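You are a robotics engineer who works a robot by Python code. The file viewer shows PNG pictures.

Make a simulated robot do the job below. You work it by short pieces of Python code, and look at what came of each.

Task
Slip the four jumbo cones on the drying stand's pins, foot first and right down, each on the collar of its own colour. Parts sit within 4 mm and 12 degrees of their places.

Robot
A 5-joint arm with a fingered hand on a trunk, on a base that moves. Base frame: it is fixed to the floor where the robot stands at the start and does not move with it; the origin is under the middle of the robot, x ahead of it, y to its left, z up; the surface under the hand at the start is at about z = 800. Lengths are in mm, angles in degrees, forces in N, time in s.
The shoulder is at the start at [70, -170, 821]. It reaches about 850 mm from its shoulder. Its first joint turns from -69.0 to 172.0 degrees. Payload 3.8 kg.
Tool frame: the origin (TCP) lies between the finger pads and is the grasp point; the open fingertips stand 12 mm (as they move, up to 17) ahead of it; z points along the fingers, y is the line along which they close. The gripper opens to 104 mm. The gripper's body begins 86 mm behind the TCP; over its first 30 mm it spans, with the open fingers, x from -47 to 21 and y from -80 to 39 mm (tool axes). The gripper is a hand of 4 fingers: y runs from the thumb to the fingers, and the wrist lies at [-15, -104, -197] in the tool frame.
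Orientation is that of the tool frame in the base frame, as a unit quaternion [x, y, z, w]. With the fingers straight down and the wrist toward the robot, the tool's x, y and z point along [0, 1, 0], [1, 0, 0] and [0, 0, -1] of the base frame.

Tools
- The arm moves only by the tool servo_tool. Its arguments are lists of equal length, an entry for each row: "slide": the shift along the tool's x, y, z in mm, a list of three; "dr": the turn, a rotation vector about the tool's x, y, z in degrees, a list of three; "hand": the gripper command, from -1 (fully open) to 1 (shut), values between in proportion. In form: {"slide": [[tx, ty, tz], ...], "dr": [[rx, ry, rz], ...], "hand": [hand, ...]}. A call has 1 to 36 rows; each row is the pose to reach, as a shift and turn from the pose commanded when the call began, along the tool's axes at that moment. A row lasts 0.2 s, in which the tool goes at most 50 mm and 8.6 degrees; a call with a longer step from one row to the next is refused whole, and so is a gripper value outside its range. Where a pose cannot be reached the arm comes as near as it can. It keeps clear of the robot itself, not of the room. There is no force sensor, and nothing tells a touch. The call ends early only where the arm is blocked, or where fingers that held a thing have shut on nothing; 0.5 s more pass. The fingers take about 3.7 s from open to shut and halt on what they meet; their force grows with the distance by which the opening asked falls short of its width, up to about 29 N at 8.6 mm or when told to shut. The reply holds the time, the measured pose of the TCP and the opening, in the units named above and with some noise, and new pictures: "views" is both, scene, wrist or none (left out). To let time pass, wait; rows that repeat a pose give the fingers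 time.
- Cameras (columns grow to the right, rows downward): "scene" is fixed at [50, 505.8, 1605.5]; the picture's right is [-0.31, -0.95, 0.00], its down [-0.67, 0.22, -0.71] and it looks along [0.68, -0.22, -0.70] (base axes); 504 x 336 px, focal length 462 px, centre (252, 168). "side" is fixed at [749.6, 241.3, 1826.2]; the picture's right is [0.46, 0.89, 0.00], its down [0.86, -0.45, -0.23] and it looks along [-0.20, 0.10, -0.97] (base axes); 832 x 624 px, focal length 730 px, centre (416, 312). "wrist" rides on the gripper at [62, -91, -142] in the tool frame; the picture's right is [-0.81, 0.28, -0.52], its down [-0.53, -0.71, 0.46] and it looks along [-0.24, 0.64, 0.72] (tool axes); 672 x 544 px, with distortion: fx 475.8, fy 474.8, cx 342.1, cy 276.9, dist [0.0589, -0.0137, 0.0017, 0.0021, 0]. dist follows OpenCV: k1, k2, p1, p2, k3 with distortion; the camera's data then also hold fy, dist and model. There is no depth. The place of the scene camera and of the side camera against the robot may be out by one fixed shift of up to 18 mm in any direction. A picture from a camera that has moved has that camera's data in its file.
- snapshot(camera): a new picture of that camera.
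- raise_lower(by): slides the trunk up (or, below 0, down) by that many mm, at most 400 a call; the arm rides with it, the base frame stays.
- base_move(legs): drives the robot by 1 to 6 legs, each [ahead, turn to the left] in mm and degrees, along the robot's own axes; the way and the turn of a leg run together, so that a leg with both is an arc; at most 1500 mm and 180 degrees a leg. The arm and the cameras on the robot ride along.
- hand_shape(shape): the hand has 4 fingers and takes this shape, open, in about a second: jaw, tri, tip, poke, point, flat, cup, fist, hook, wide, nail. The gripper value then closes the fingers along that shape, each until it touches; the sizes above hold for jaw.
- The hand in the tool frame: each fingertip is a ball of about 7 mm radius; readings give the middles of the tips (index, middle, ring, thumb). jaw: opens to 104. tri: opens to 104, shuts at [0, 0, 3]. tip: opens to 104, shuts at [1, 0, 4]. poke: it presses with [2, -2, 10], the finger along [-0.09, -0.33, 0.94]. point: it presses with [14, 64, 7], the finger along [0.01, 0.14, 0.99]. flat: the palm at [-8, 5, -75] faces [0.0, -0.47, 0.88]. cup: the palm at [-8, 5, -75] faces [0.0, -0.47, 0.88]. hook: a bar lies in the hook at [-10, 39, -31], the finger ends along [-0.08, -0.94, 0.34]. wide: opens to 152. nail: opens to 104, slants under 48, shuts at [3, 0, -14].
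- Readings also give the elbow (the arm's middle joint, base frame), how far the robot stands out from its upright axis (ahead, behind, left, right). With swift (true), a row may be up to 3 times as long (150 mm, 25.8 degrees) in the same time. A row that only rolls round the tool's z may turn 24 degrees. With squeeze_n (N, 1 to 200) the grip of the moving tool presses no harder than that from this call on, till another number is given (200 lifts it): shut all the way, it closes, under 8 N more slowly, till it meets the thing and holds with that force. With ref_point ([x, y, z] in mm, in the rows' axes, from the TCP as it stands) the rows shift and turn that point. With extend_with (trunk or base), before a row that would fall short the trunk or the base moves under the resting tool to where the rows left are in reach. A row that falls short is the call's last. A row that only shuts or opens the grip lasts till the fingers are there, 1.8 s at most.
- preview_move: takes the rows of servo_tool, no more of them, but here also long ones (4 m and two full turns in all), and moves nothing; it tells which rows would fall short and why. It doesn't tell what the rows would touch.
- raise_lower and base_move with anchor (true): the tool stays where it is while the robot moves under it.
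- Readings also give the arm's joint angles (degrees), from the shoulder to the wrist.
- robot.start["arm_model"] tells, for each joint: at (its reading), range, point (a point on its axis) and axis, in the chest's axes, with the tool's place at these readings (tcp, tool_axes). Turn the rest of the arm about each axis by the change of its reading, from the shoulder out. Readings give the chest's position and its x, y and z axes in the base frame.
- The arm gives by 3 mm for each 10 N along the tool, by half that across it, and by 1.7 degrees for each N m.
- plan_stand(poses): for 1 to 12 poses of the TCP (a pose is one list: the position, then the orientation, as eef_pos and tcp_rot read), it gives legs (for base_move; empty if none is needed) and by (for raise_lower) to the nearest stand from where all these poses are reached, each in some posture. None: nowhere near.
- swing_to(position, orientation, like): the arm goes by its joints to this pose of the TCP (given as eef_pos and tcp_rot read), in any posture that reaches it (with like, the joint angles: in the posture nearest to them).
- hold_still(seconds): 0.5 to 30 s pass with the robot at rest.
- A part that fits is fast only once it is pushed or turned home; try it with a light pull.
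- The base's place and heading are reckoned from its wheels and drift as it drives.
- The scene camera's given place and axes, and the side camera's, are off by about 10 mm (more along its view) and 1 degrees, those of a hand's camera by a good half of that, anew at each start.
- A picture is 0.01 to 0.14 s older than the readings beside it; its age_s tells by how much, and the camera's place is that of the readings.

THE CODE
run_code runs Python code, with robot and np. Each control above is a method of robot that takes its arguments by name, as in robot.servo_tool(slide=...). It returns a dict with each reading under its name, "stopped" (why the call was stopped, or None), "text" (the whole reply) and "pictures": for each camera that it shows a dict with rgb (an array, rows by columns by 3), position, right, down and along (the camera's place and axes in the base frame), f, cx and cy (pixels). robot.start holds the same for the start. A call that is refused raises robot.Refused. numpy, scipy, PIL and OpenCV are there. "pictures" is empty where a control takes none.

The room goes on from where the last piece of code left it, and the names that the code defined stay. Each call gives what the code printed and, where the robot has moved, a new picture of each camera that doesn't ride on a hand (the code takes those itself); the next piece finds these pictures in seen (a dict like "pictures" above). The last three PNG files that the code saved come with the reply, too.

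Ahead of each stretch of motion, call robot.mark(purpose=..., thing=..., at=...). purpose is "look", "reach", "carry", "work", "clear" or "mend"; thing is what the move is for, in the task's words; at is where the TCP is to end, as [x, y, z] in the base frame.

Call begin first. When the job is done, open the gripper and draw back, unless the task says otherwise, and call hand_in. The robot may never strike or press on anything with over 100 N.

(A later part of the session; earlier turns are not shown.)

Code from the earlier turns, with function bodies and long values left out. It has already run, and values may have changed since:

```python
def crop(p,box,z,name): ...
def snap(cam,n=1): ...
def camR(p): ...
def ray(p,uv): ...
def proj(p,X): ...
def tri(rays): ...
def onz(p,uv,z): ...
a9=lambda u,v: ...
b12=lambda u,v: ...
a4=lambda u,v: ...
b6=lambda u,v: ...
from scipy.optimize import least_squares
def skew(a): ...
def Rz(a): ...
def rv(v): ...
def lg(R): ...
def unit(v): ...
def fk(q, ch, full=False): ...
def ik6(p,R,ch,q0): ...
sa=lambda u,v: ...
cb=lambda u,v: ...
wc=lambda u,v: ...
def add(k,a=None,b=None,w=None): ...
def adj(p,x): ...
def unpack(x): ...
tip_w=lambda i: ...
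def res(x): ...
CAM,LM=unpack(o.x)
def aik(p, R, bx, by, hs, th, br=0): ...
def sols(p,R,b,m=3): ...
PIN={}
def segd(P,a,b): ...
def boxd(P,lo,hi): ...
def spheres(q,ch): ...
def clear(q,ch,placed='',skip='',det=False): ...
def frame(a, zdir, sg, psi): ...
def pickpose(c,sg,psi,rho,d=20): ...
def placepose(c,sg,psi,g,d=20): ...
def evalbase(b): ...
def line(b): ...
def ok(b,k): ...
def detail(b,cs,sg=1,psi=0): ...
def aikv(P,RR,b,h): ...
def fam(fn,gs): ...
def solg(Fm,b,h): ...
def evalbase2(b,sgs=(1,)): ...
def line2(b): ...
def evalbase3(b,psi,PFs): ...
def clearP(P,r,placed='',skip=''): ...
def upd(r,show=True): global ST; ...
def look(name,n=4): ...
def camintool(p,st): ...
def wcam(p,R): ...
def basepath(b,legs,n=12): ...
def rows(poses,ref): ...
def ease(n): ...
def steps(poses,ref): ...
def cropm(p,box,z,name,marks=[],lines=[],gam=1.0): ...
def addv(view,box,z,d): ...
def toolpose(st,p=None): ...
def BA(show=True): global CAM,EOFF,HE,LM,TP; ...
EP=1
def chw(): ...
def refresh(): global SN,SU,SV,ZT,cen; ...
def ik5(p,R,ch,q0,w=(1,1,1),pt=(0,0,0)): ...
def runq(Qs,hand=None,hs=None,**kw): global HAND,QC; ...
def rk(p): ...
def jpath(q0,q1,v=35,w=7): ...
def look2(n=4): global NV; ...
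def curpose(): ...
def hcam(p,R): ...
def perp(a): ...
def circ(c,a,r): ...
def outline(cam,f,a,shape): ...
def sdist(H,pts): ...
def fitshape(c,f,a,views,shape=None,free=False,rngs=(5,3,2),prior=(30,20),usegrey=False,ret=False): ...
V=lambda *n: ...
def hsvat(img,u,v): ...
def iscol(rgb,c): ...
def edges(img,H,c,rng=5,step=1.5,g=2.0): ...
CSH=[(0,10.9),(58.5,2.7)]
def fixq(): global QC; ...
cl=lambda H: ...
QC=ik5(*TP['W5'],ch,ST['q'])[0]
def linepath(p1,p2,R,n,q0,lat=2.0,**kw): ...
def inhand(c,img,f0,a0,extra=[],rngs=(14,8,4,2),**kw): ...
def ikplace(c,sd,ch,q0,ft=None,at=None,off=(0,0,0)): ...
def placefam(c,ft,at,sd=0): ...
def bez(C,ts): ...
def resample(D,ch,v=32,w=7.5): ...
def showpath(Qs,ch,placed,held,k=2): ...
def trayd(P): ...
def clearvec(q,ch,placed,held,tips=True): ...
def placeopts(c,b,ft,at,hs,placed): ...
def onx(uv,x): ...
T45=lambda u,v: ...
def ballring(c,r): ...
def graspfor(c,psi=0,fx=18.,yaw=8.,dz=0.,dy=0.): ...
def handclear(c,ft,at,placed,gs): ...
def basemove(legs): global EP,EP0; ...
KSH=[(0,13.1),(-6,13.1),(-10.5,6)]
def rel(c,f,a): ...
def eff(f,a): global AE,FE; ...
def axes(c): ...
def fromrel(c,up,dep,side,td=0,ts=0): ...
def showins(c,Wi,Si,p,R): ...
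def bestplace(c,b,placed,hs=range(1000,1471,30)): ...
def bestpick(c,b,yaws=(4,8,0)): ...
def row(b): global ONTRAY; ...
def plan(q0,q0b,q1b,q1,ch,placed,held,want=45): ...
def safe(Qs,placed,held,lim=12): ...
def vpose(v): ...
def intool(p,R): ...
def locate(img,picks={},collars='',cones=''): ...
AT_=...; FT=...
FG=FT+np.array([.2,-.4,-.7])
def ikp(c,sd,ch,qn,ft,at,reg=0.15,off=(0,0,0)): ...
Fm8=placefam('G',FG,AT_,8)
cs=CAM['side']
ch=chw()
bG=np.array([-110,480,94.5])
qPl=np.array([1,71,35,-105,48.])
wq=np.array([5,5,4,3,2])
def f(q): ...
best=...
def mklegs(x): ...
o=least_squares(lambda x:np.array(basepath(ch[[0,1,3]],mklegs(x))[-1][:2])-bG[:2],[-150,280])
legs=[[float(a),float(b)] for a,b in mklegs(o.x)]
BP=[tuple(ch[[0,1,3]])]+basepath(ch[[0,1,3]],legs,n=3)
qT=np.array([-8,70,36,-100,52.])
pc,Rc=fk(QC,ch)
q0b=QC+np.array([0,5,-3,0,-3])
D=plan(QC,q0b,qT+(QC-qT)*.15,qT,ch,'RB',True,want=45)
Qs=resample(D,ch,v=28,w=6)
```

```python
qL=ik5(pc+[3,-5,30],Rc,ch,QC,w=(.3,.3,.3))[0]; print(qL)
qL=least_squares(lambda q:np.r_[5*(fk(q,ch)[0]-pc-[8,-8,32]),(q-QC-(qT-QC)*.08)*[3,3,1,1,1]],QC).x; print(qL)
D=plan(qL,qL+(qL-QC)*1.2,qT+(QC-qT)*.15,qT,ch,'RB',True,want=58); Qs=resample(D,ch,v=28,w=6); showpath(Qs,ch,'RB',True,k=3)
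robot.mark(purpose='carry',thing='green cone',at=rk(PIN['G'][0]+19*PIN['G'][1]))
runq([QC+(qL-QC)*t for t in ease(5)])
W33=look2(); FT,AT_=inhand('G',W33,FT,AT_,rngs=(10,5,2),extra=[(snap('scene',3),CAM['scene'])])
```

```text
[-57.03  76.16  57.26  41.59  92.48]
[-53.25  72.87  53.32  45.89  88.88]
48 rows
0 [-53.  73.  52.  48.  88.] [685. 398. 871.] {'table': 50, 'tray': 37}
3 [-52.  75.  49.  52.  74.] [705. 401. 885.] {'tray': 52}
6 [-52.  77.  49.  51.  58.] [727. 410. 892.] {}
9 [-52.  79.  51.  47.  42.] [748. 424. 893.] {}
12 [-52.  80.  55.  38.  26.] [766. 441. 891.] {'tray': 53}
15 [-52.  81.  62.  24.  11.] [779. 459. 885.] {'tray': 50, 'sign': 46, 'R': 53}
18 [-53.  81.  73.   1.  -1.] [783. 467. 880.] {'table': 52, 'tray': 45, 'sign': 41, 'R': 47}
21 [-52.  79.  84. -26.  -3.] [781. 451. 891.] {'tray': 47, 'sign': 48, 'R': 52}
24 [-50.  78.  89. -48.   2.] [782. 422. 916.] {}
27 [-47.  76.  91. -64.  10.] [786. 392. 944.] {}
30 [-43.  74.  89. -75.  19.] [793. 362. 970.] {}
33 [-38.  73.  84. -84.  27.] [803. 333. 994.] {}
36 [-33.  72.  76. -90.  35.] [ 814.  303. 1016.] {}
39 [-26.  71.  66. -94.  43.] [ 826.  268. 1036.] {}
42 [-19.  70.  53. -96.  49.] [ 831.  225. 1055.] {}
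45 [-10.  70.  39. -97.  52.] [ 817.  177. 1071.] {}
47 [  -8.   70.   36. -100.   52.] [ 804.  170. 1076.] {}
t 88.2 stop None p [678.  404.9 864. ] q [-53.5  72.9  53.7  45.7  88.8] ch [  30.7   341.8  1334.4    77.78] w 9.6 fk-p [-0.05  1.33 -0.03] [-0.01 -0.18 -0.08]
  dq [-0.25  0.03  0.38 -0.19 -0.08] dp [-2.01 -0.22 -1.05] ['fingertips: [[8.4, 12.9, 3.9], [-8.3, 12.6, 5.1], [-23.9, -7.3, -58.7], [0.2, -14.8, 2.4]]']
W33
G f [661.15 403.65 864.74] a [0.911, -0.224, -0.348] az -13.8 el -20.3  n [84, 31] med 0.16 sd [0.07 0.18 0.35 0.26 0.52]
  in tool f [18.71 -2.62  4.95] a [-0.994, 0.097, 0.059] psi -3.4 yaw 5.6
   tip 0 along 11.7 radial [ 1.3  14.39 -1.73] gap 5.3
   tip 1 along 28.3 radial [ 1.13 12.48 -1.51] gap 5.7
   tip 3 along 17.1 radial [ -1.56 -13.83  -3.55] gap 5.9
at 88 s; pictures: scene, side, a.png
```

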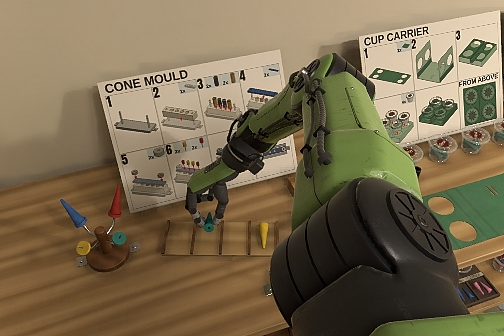

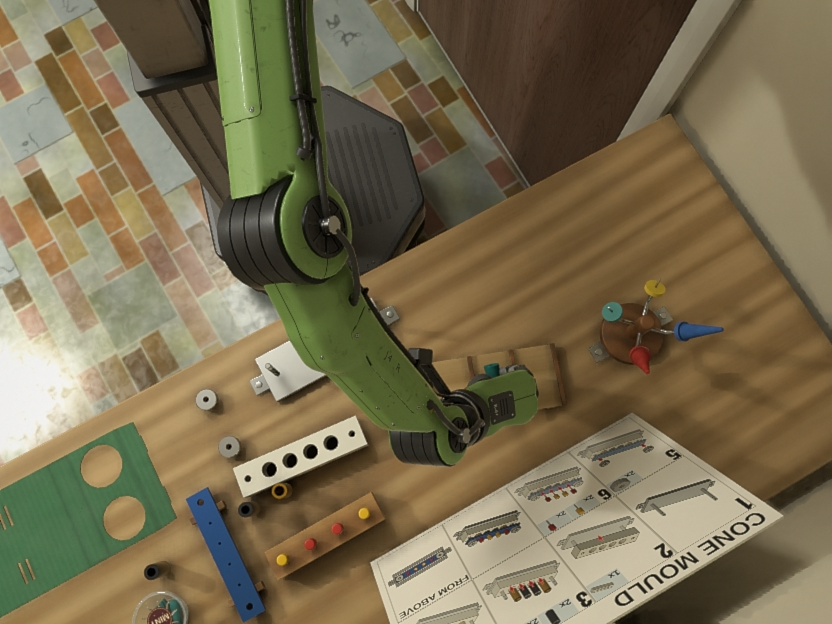

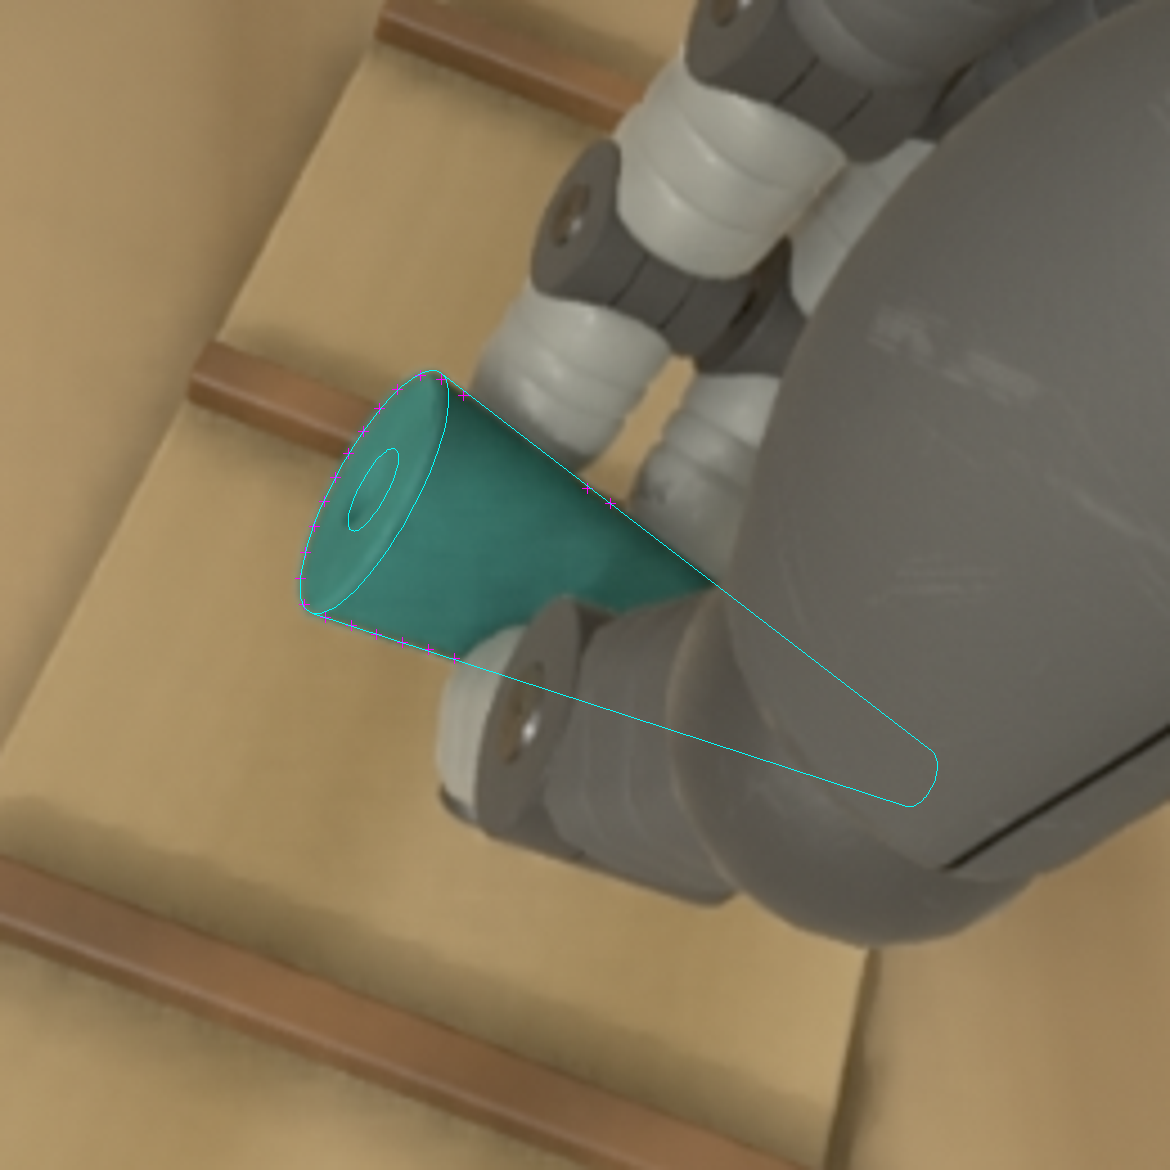

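```python
fixq(); ch=chw()
def plan2(q0,q1,ch,placed,held,want=45,hi2=86):
    ts=np.linspace(0,1,25)
    def C(x): return [q0,x[:5],x[5:],q1]
    def f(x):
        Qs=bez(C(x),ts); P=np.array([fk(q,ch)[0] for q in Qs])
        pen=[max(0,want*min(1,.6+t*4,.6+(1-t)*4)-v)*5 for t,q in zip(ts[1:-1],Qs[1:-1]) for v in clearvec(q,ch,placed,held).values()]
        lim=np.r_[np.maximum(0,np.array([-60,-18,28,-110,-166])-Qs).ravel(),np.maximum(0,Qs-np.array([162,hi2,138,110,166])).ravel()]*20
        return np.r_[np.diff(P,axis=0).ravel(),(np.diff(Qs,axis=0)*[5,5,5,4,8]).ravel(),pen,lim]
    o=least_squares(f,np.r_[q0+(q1-q0)/3,q0+(q1-q0)*2/3],max_nfev=30)
    return bez(C(o.x),np.linspace(0,1,300))
D=plan2(QC,qT,ch,'RB',True,want=42); Qs=resample(D,ch,v=30,w=6.5); showpath(Qs,ch,'RB',True,k=3)
assert len(Qs)<=36 and safe(Qs,'RB',True,lim=30)
runq(Qs)
W34=look2(); FT_,A_=inhand('G',W34,FT,AT_,rngs=(10,5,2),extra=[(snap('side',3),CAM['side'])])
```

```text
28 rows
0 [-54.  74.  54.  43.  88.] [688. 404. 866.] {'table': 45, 'tray': 33}
3 [-56.  82.  61.  25.  85.] [739. 440. 874.] {'table': 54, 'tray': 41}
6 [-57.  86.  71.  -1.  80.] [769. 461. 877.] {'table': 52, 'tray': 39, 'sign': 41, 'R': 41}
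9 [-55.  84.  81. -28.  74.] [781. 445. 884.] {'tray': 47, 'sign': 42, 'R': 50}
12 [-50.  78.  85. -52.  68.] [792. 403. 906.] {'sign': 41}
15 [-43.  73.  83. -70.  63.] [807. 352. 937.] {'sign': 43}
18 [-33.  70.  74. -83.  59.] [821. 302. 972.] {'sign': 48}
21 [-24.  68.  61. -92.  56.] [ 827.  251. 1012.] {}
24 [-14.  69.  46. -98.  53.] [ 818.  199. 1053.] {}
27 [  -8.   70.   36. -100.   52.] [ 804.  170. 1076.] {}
every row is in reach [33, 35, 39, 41, 41, 40, 39, 40, 40, 42, 41, 41, 41, 42, 42, 43, 44, 46, 48, 50, 53, 58, 64, 73, 82, 91, 97, 98]
t 94.2 stop None p [ 803.3  174.7 1075.7] q [ -7.7  70.1  35.5 -99.6  51.5] ch [  31.3   340.6  1334.8    77.78] w 9.6 fk-p [1.78 0.76 1.76] [0.05 0.02 0.09]
  dq [ 0.3  0.1 -0.5  0.4 -0.5] dp [ 0.87 -1.14  1.06] ['fingertips: [[8.4, 12.9, 3.9], [-8.3, 12.6, 5.1], [-23.9, -7.3, -58.7], [0.2, -14.8, 2.4]]']
W34
G f [ 810.68  165.72 1057.48] a [-0.441, -0.151, 0.885] az -161.2 el 62.2  n [81, 52] med 0.20 sd [0.03 0.12 0.04 0.16 0.17]
  in tool f [18.88 -1.71  6.59] a [-0.998, 0.058, -0.0] psi 0.0 yaw 3.4
   tip 0 along 11.3 radial [ 0.82 13.95 -2.69] gap 4.9
   tip 1 along 28.0 radial [ 0.74 12.67 -1.49] gap 5.8
   tip 3 along 17.9 radial [ -0.83 -14.14  -4.19] gap 6.4
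at 94 s; pictures: scene, side, a.png
```

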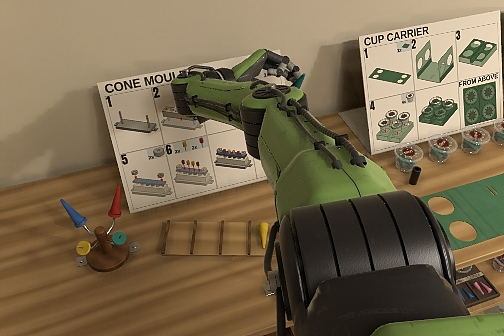

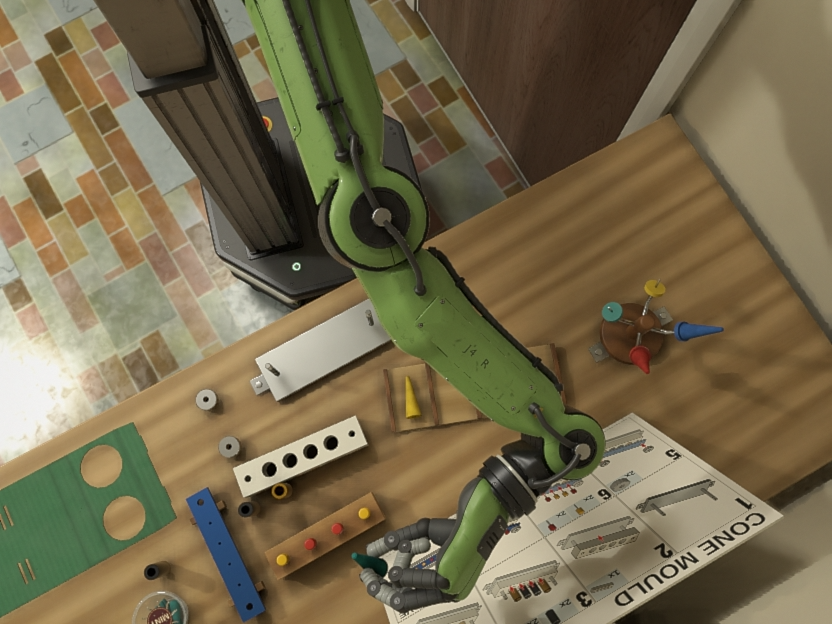

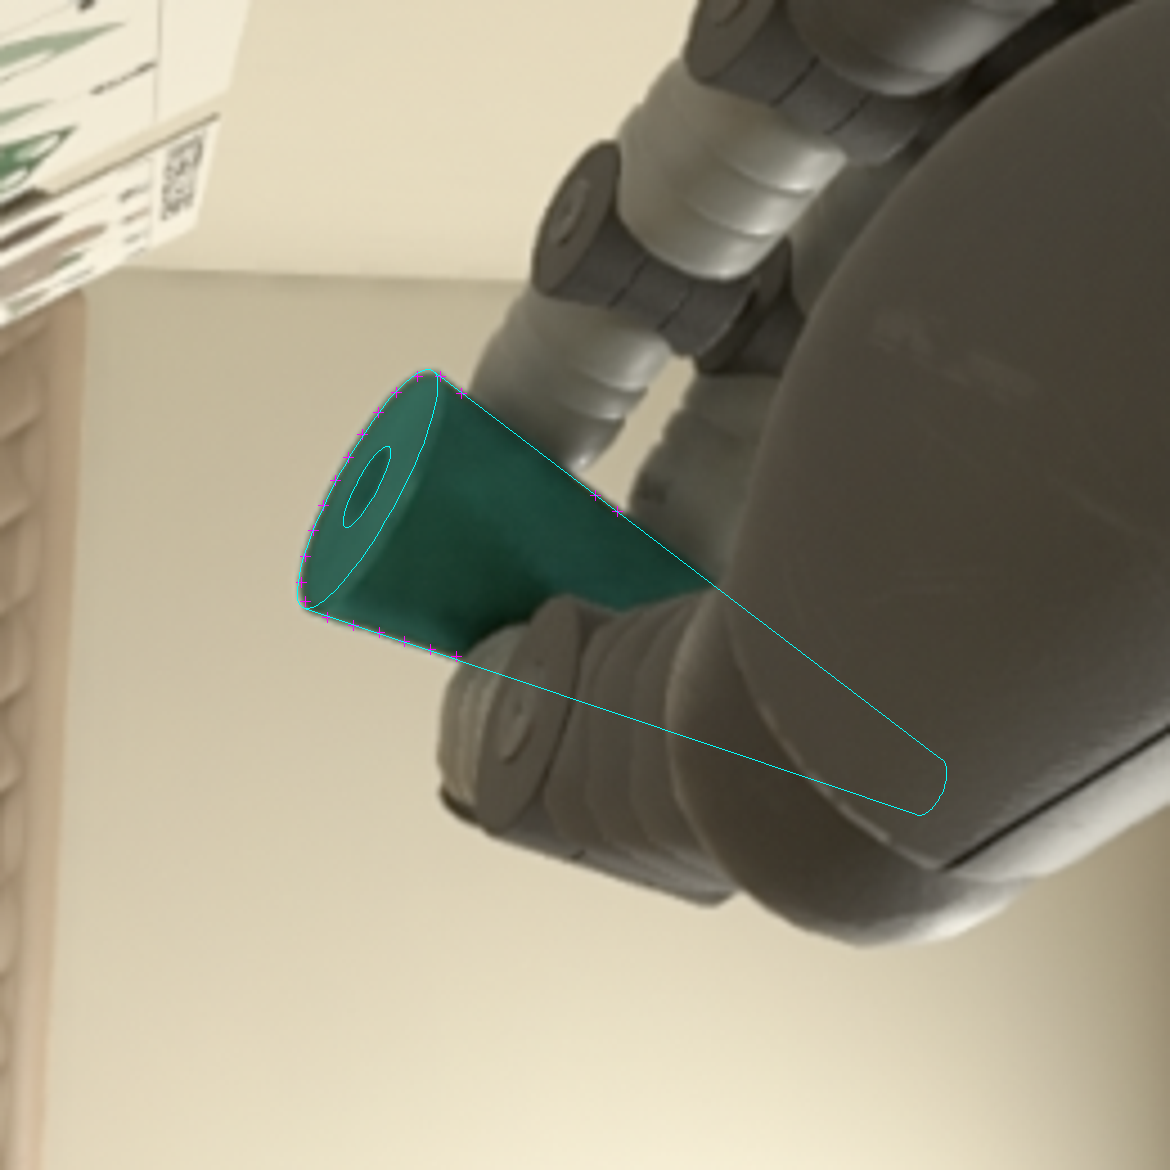

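```python
basemove(legs); print(ST['r']['text'])
W35=look2(); S35=snap('side',4); C35=snap('scene',4); p,R=curpose(); cam=hcam(p,R)
cropm(W35,(0,0,672,544),2,'b.png',marks=[proj(cam,LM[k]) for k in LM if (LM[k]-cam['position'])@cam['along']>50],gam=.8)
f,a=fitshape('G',p+R@FT,R@AT_,[(S35,CAM['side']),(C35,CAM['scene'])],rngs=(12,6,3,2),prior=(30,1)); print(f-(p+R@FT))
FT_,A_=inhand('G',W35,FT,AT_,rngs=(10,5,2))
```

```text
t 101.4 stop None p [ 677.1  545.5 1075.7] q [ -7.8  69.9  35.5 -99.5  51.6] ch [-110.8   484.6  1335.4    94.32] w 9.6 fk-p [0.38 0.36 0.15] [ 0.05 -0.1  -0.05]
chest [-108.07  483.22 1335.4    93.99] dq [ 0.2 -0.1 -0.5  0.5 -0.4]
t: 101.4
eef_pos: [677.1, 545.5, 1075.7]
tcp_rot: [0.699, 0.415, -0.337, 0.474]
width: 9.6
shape: tri
fingertips: [[8.4, 12.9, 3.9], [-8.3, 12.6, 5.1], [-23.9, -7.3, -58.7], [0.2, -14.8, 2.4]]
joint angles: [-7.8, 69.9, 0.0, 35.5, 0.0, -99.5, 51.6]
elbow: [367.9, 603.9, 1217.4]
trunk travel left (down, up): [-788.0, 152.0]
robot x, y, heading: [-111.6, 485.4, 94.3]
stands out: [272.0, 272.0, 309.0, 846.0]
chest position: [-110.8, 484.6, 1335.4]
chest axes: [[-0.0753, 0.9972, -0.0009], [-0.9972, -0.0753, 0.0004], [0.0003, 0.001, 1.0]]
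W35
G f [ 688.94  541.12 1057.2 ] a [-0.403, -0.274, 0.873] az -145.8 el 60.8  n [34, 24] med 0.16 sd [0.62 0.32 0.46 0.68 0.39]
[3.29 0.66 0.21]
G f [ 686.76  536.3  1057.43] a [-0.344, -0.325, 0.881] az -136.6 el 61.8  n [80] med 0.07 sd [0.11 0.33 0.07 0.48 0.25]
  in tool f [17.74 -0.57  8.62] a [-0.994, 0.098, 0.05] psi -2.8 yaw 5.6
   tip 0 along 10.4 radial [ 0.97 12.45 -5.24] gap 4.1
   tip 1 along 27.0 radial [ 0.8  10.52 -4.87] gap 4.5
   tip 3 along 15.7 radial [ -1.91 -15.77  -7.01] gap 8.7
at 101 s; pictures: scene, side, b.png, a.png
```

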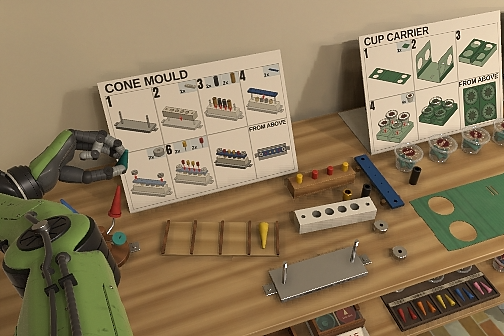

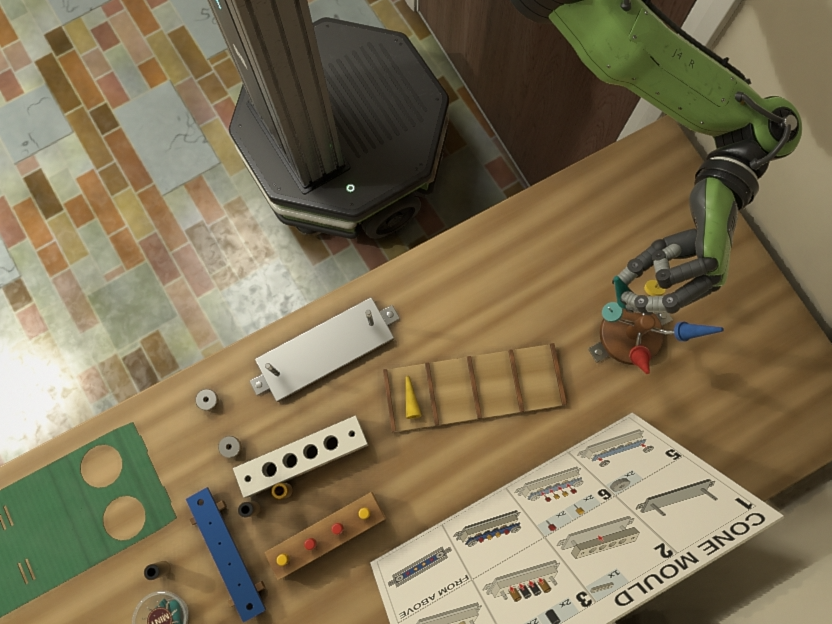

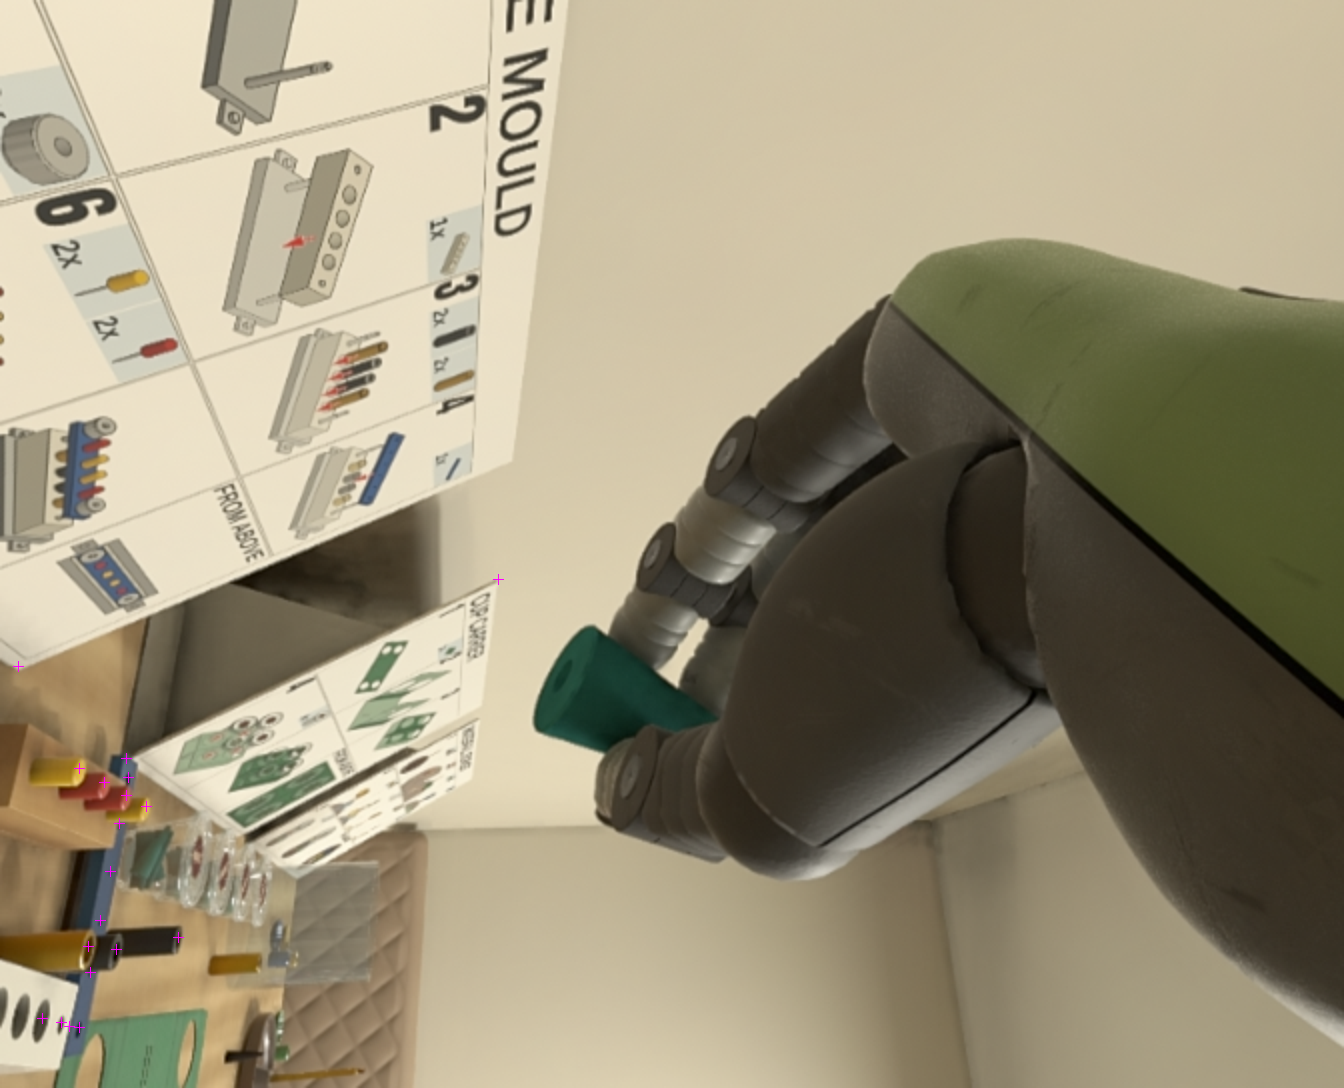

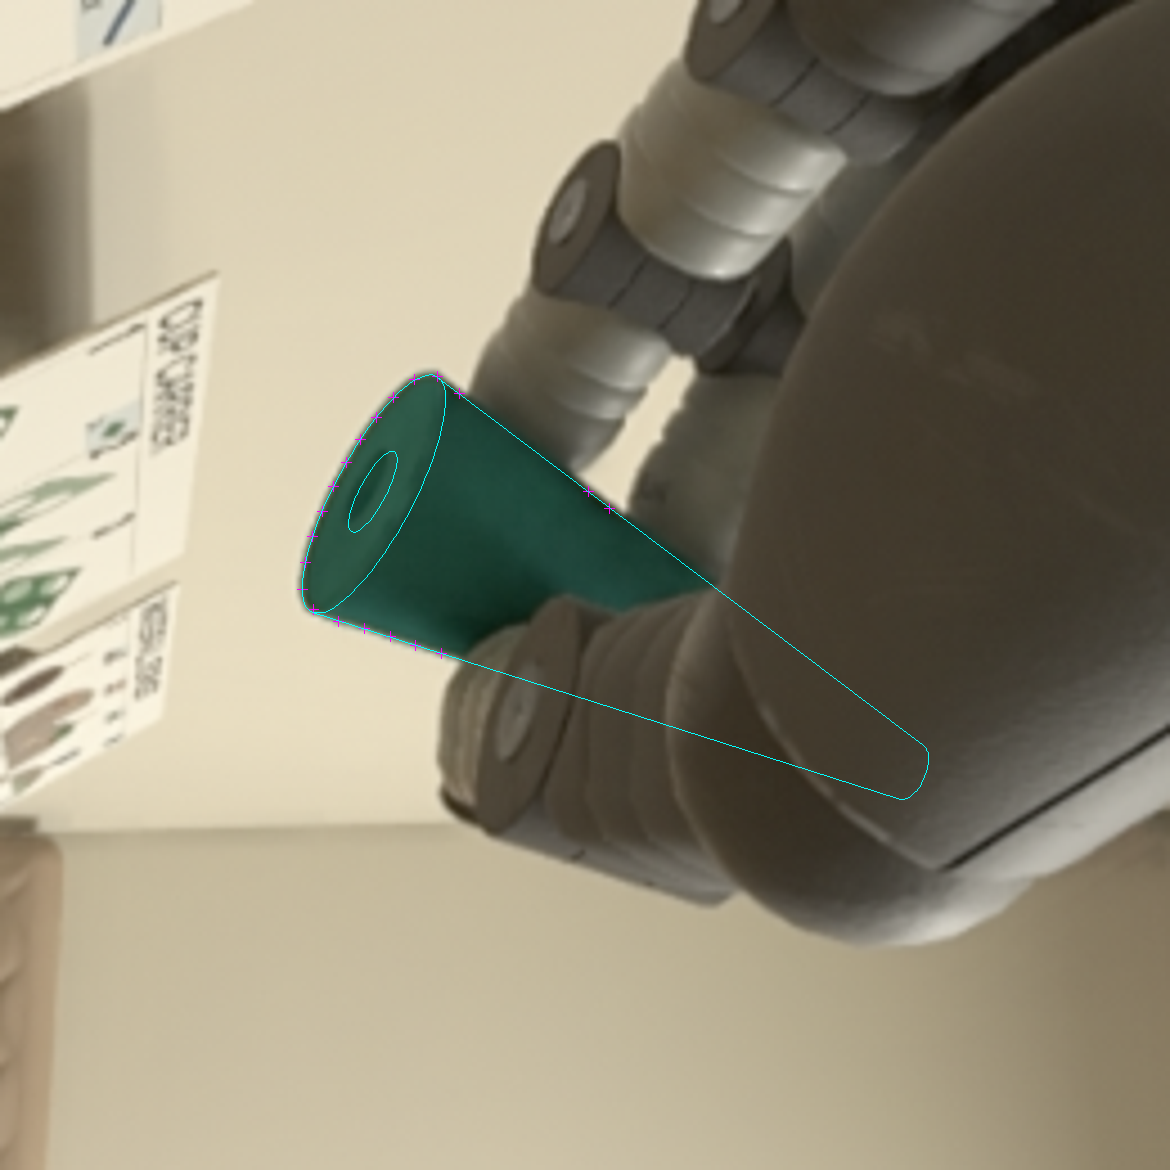

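```python
B_,t_=EOFF[3]; EOFF[EP]=(B_,t_+np.array([2.3,0.8,0]))
FG=np.array([18.9,-2.7,4.9]); AG=unit([-.996,.08,.025]); FT,AT_=FG,AG
ch=chw(); b=ch[[0,1,3]]; Fm8=placefam('G',FG,AG,8)
for h in range(1120,1240,10):
    for g,q in solg(Fm8,b,h):
        if not 28<g<58: continue
        cc=np.array([b[0],b[1],h,b[2]]); r_=[ikp('G',s_,cc,q,FG,AG) for s_ in (0,18,36,66)]
        d=clearvec(r_[0][0],cc,'RB',False,False); d.pop('G')
        print(h,round(g),q.round(),[float(round(e,1)) for _,e in r_],r_[2][0].round(),{k:round(v) for k,v in d.items() if v<45},round(clearvec(r_[3][0],cc,'RB',False)['wall']),end=' '); intool(*fk(r_[0][0],cc))
```

```text
1140 28 [   3.   73.   35. -106.   46.] [0.2, 0.2, 0.4, 0.5] [   9.   75.   30. -108.   41.] {'wall': 31, 'post': 27, 'Y': 16, 'R': 29, 'B': 36} 52 Yt [ 28. -28. -68.]  Gt [ 3. -2.  5.]  Bt [ 62.  45. -83.]  post [ 47.  17. -32.]  Rcone [  8. 102. -13.]  Bcone [  43.   66. -114.]  Gcone [-39.   2.   6.]  
1150 30 [   2.   72.   36. -105.   47.] [0.2, 0.2, 0.4, 0.6] [   8.   74.   30. -108.   42.] {'wall': 32, 'post': 27, 'Y': 17, 'R': 29, 'B': 37} 51 Yt [ 28. -26. -69.]  Gt [ 3. -2.  5.]  Bt [ 63.  47. -81.]  post [ 47.  18. -31.]  Rcone [  8. 102. -11.]  Bcone [  43.   68. -112.]  Gcone [-39.   2.   6.]  
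1160 31 [   0.   71.   37. -105.   48.] [0.3, 0.2, 0.5, 0.7] [   7.   73.   31. -107.   44.] {'wall': 33, 'post': 26, 'Y': 18, 'R': 30, 'B': 39} 51 Yt [ 29. -24. -69.]  Gt [ 3. -2.  5.]  Bt [ 63.  50. -80.]  post [ 47.  19. -31.]  Rcone [  8. 103.  -8.]  Bcone [  43.   72. -110.]  Gcone [-39.   2.   6.]  
1170 33 [  -1.   70.   38. -104.   50.] [0.3, 0.3, 0.6, 0.8] [   6.   72.   31. -106.   45.] {'wall': 35, 'post': 26, 'Y': 19, 'R': 31, 'B': 41} 51 Yt [ 29. -22. -70.]  Gt [ 3. -2.  5.]  Bt [ 63.  52. -78.]  post [ 47.  20. -30.]  Rcone [  8. 103.  -4.]  Bcone [  44.   75. -107.]  Gcone [-39.   2.   6.]  
1180 35 [  -4.   69.   40. -104.   52.] [0.5, 0.4, 0.7, 1.0] [   4.   71.   32. -106.   46.] {'wall': 38, 'post': 26, 'Y': 21, 'R': 32, 'B': 42} 50 Yt [ 29. -19. -71.]  Gt [ 3. -2.  5.]  Bt [ 64.  56. -75.]  post [ 47.  21. -29.]  Rcone [  8. 103.  -0.]  Bcone [  44.   80. -104.]  Gcone [-39.   2.   6.]  
1190 38 [  -7.   68.   42. -103.   54.] [0.7, 0.5, 0.9, 1.2] [   3.   70.   33. -106.   48.] {'wall': 41, 'post': 25, 'Y': 23, 'R': 34, 'B': 43} 50 Yt [ 30. -15. -71.]  Gt [ 3. -2.  5.]  Bt [ 64.  60. -72.]  post [ 48.  23. -27.]  Rcone [  8. 103.   5.]  Bcone [ 45.  85. -99.]  Gcone [-39.   2.   6.]  
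1200 41 [ -11.   68.   46. -103.   57.] [1.0, 0.8, 1.3, 1.5] [   0.   69.   35. -105.   50.] {'table': 44, 'post': 25, 'Y': 24, 'R': 36, 'B': 45} 49 Yt [ 31. -10. -72.]  Gt [ 3. -2.  5.]  Bt [ 65.  65. -67.]  post [ 48.  25. -25.]  Rcone [  8. 103.  12.]  Bcone [ 46.  92. -93.]  Gcone [-39.   1.   5.]
at 101 s; pictures: none, as the robot has not moved
```

```python
hG=1185.; cc=np.array([b[0],b[1],hG,b[2]]); g,qN=[v for v in solg(Fm8,b,hG) if 28<v[0]<50][0]
qP,e=ikp('G',38,cc,qN,FG,AG,reg=.1); print(g,qN,qP,e)
cs=[{k:round(v) for k,v in clearvec(qP,np.array([b[0],b[1],h,b[2]]),'RB',True).items() if v<55} for h in (1335,1280,1230,1200,hG)]; print(cs)
fixq(); Qs=jpath(QC,qP,v=15,w=3)
assert safe(Qs,'RB',True,lim=30)
robot.mark(purpose='carry',thing='green cone',at=rk(PIN['G'][0]+19*PIN['G'][1]))
runq(Qs)
p,R=curpose(); dz=(PIN['G'][0]+38*PIN['G'][1]-(p+R@FG)); print(dz)
assert abs(dz[0])<6 and abs(dz[1])<6 and -160<dz[2]<-140
upd(robot.raise_lower(by=float(round(dz[2],1))))
W36=look2(); S36=snap('side',6); C36=snap('scene',6); p,R=curpose(); rel('G',p+R@FT,R@AT_); showins('G',W36,S36,p,R)
f,a=fitshape('G',p+R@FT,R@AT_,[(S36,CAM['side']),(C36,CAM['scene'])],rngs=(3,2),prior=(3,.3)); rel('G',f,a)
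```

```text
36.06945731596977 [  -5.05   68.81   40.72 -103.48   52.71] [   4.95   71.05   31.31 -105.54   46.33] 0.40055947716612916
[{'wall': 41}, {'wall': 41}, {'wall': 41, 'G': 51}, {'wall': 41, 'G': 22}, {'wall': 41, 'Y': 46, 'G': 8, 'R': 55}]
every row is in reach [65, 59, 53, 48, 44, 41]
t 102.9 stop None p [ 652.9  567.9 1088.5] q [   5.1   71.1   31.2 -105.5   46.3] ch [-111.    482.1  1334.9    94.33] w 9.6 fk-p [-1.04 -0.81 -0.64] [-0.    0.07 -0.06]
  dq [ 0.15  0.05 -0.11  0.04 -0.03] dp [ 0.02 -1.16  0.09] ['fingertips: [[8.4, 12.9, 3.9], [-8.3, 12.6, 5.1], [-23.9, -7.3, -58.7], [0.2, -14.8, 2.4]]']
[  -0.44    1.89 -150.57]
t 105.2 stop None p [652.4 568.2 937.8] q [   5.    71.    31.3 -105.4   46.5] ch [-110.8   482.2  1185.7    94.33] w 9.6 fk-p [-0.18 -0.67 -0.31] [0.06 0.1  0.02]
W36
   rel: up 38.44 depth 1.49 side 0.21 | tilt depth -0.3 side -0.2
G f [660.54 568.27 915.55] a [-0.35, -0.348, 0.87] az -135.2 el 60.4  n [22, 22] med 0.26 sd [0.52 0.46 0.89 0.47 0.54]
   rel: up 35.32 depth -0.68 side -2.10 | tilt depth -0.7 side 0.0
at 105 s; pictures: scene, side, c.png, a.png, b.png
```

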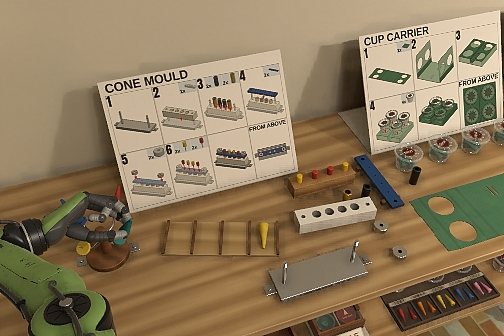

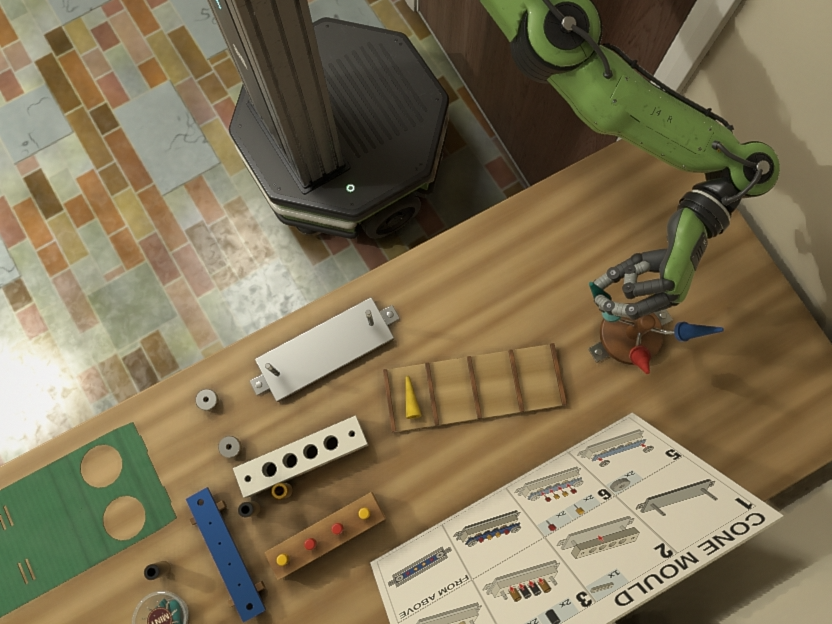

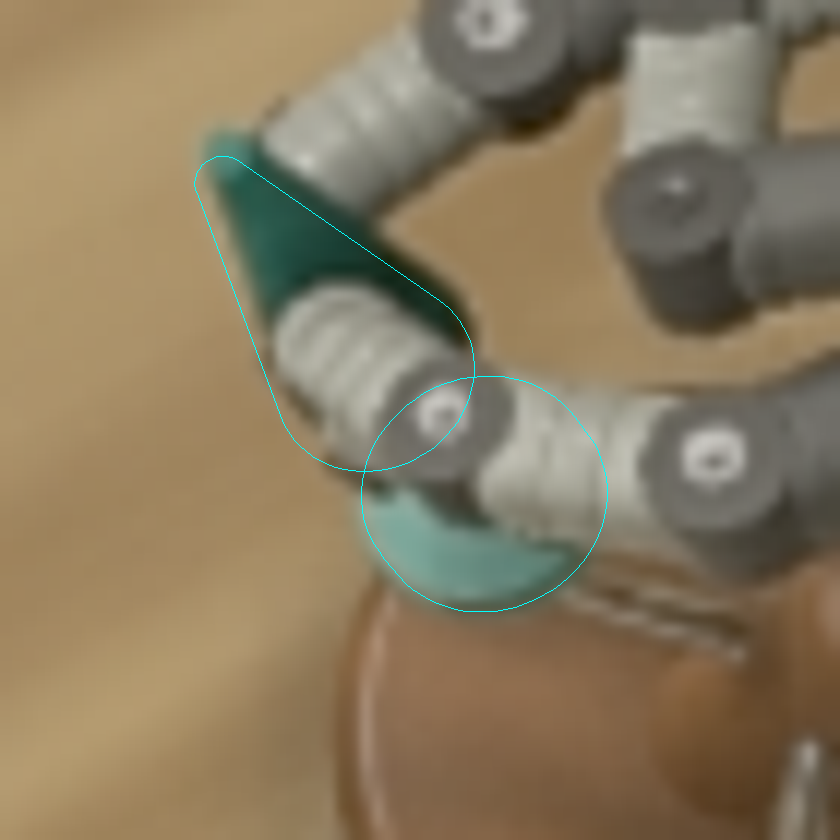

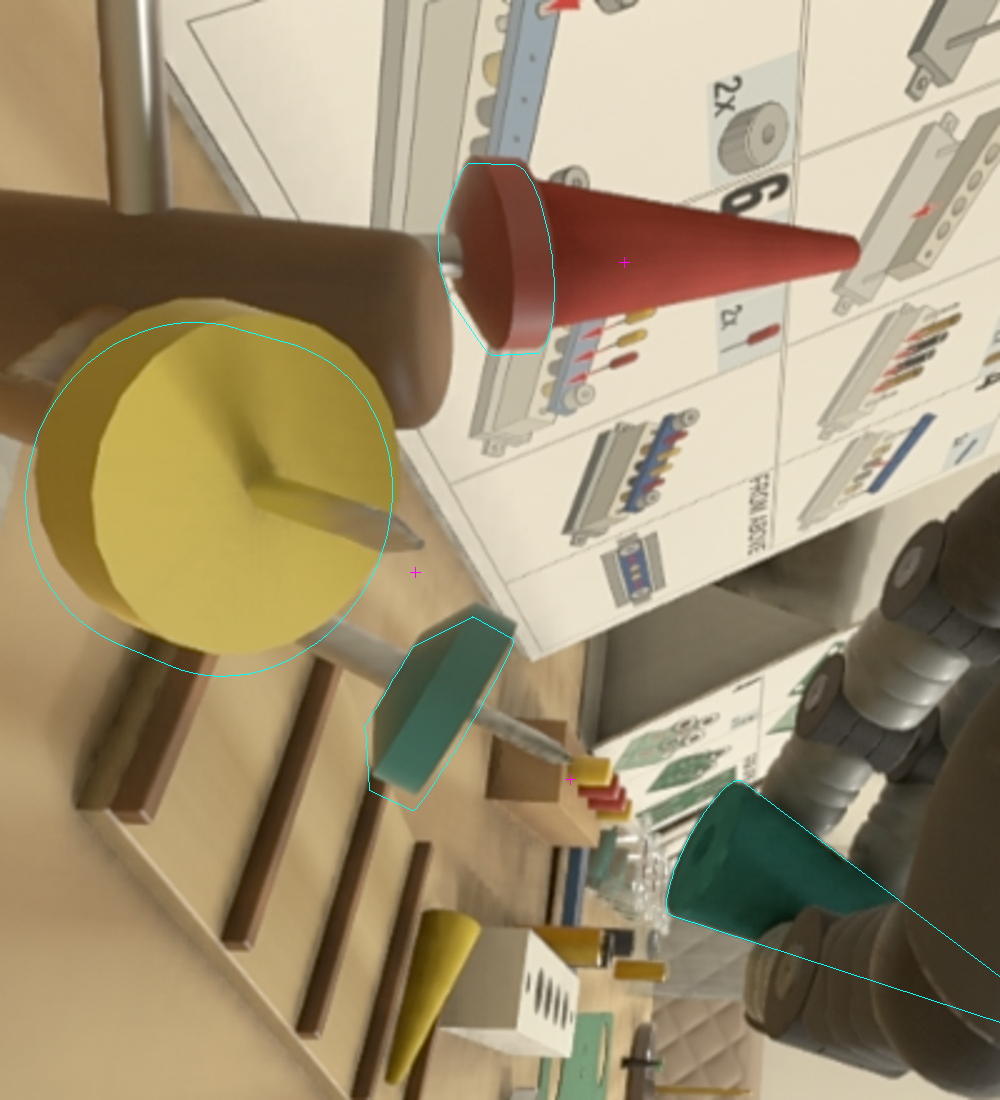

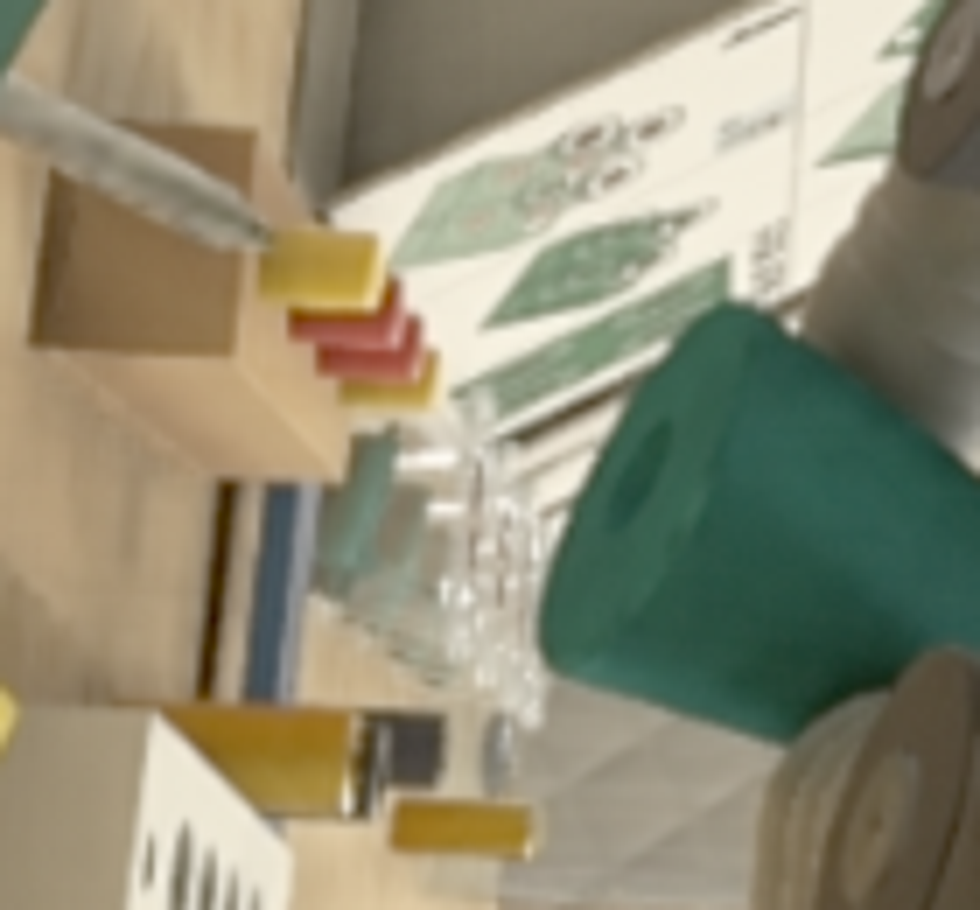

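```python
pk={k:np.array(v)/2.5 for k,v in {'Yt':(423,545),'Yb':(262,494),'Rb':(531,253),'Gb':(465.5,709),'sc':(534,660)}.items()}; pk['Gt']=np.array([190+274/7,270+240/7])
p,R=locate(W36,pk,''); rel('G',p+R@FT,R@AT_)
f,a=p+R@FT,R@AT_
# cone tip in the side camera
uv0=proj(CAM['side'],PIN['G'][0]+20*PIN['G'][1]).astype(int)-35; tipuv=uv0+np.array([228,156])/12
print('tip px err',proj(CAM['side'],f+58.5*a)-tipuv)
o_,d_=ray(CAM['side'],tipuv); tp=o_+d_*((f+58.5*a-o_)@a)/(d_@a); a2=unit(tp-f); rel('G',f,a2)
a=unit(a+a2); eff(f,a); ch=chw()
Qs=[ikp('G',s_,ch,qN,FE,AE,reg=.1) for s_ in (33,28,23,19.5,18)]; print([(q.round(1),round(e,2)) for q,e in Qs]); Qs=[q for q,e in Qs]; Qs[0]=(QC+Qs[1])/2
runq(Qs)
W37=look2(); S37=snap('side',6); C37=snap('scene',6); p,R=curpose(); rel('G',p+R@FT,R@AT_); showins('G',W37,S37,p,R)
cropm(S37,(uv0[0],uv0[1],uv0[0]+70,uv0[1]+70),12,'c.png',gam=.7,lines=[cl(outline(CAM['side'],*fromrel('G',18,0,0),CSH)),cl(outline(CAM['side'],*PIN['G'],KSH))])
```

```text
locate [-2.06  0.81  0.66  0.18  0.02 -0.05  0.  ] [] {'Yt': [-2.3, 1.6], 'Yb': [0.3, -0.4], 'Rb': [-2.6, -0.2], 'Gb': [0.3, 0.1], 'sc': [-0.1, 0.2], 'Gt': [-0.4, 1.9]}
   rel: up 39.01 depth 0.16 side -1.66 | tilt depth -0.1 side -0.2
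tip px err [-1.09  0.26]
   rel: up 39.01 depth 0.16 side -1.66 | tilt depth -1.3 side 0.5
[(array([   3.6,   70.7,   32.6, -104.8,   47.5]), np.float64(0.37)), (array([   2.1,   70.3,   34. , -104.4,   48.4]), np.float64(0.33)), (array([   0.5,   69.9,   35.5, -104.1,   49.4]), np.float64(0.28)), (array([  -0.7,   69.6,   36.6, -103.8,   50.2]), np.float64(0.23)), (array([  -1.2,   69.5,   37.1, -103.7,   50.5]), np.float64(0.21))]
t 106.4 stop None p [661.8 576.  919.5] q [  -1.    69.4   36.8 -103.3   50.7] ch [-110.4   482.3  1185.7    94.33] w 9.6 fk-p [-0.55 -0.48 -0.43] [ 0.02  0.01 -0.08]
  dq [ 0.2  -0.11 -0.31  0.44  0.21] dp [ 0.92 -0.26 -1.76] ['fingertips: [[8.4, 12.9, 3.9], [-8.3, 12.6, 5.1], [-23.9, -7.3, -58.7], [0.2, -14.8, 2.4]]']
W37
   rel: up 16.44 depth 2.25 side 2.30 | tilt depth 0.4 side -0.3
at 106 s; pictures: scene, side, a.png, b.png, c.png
```

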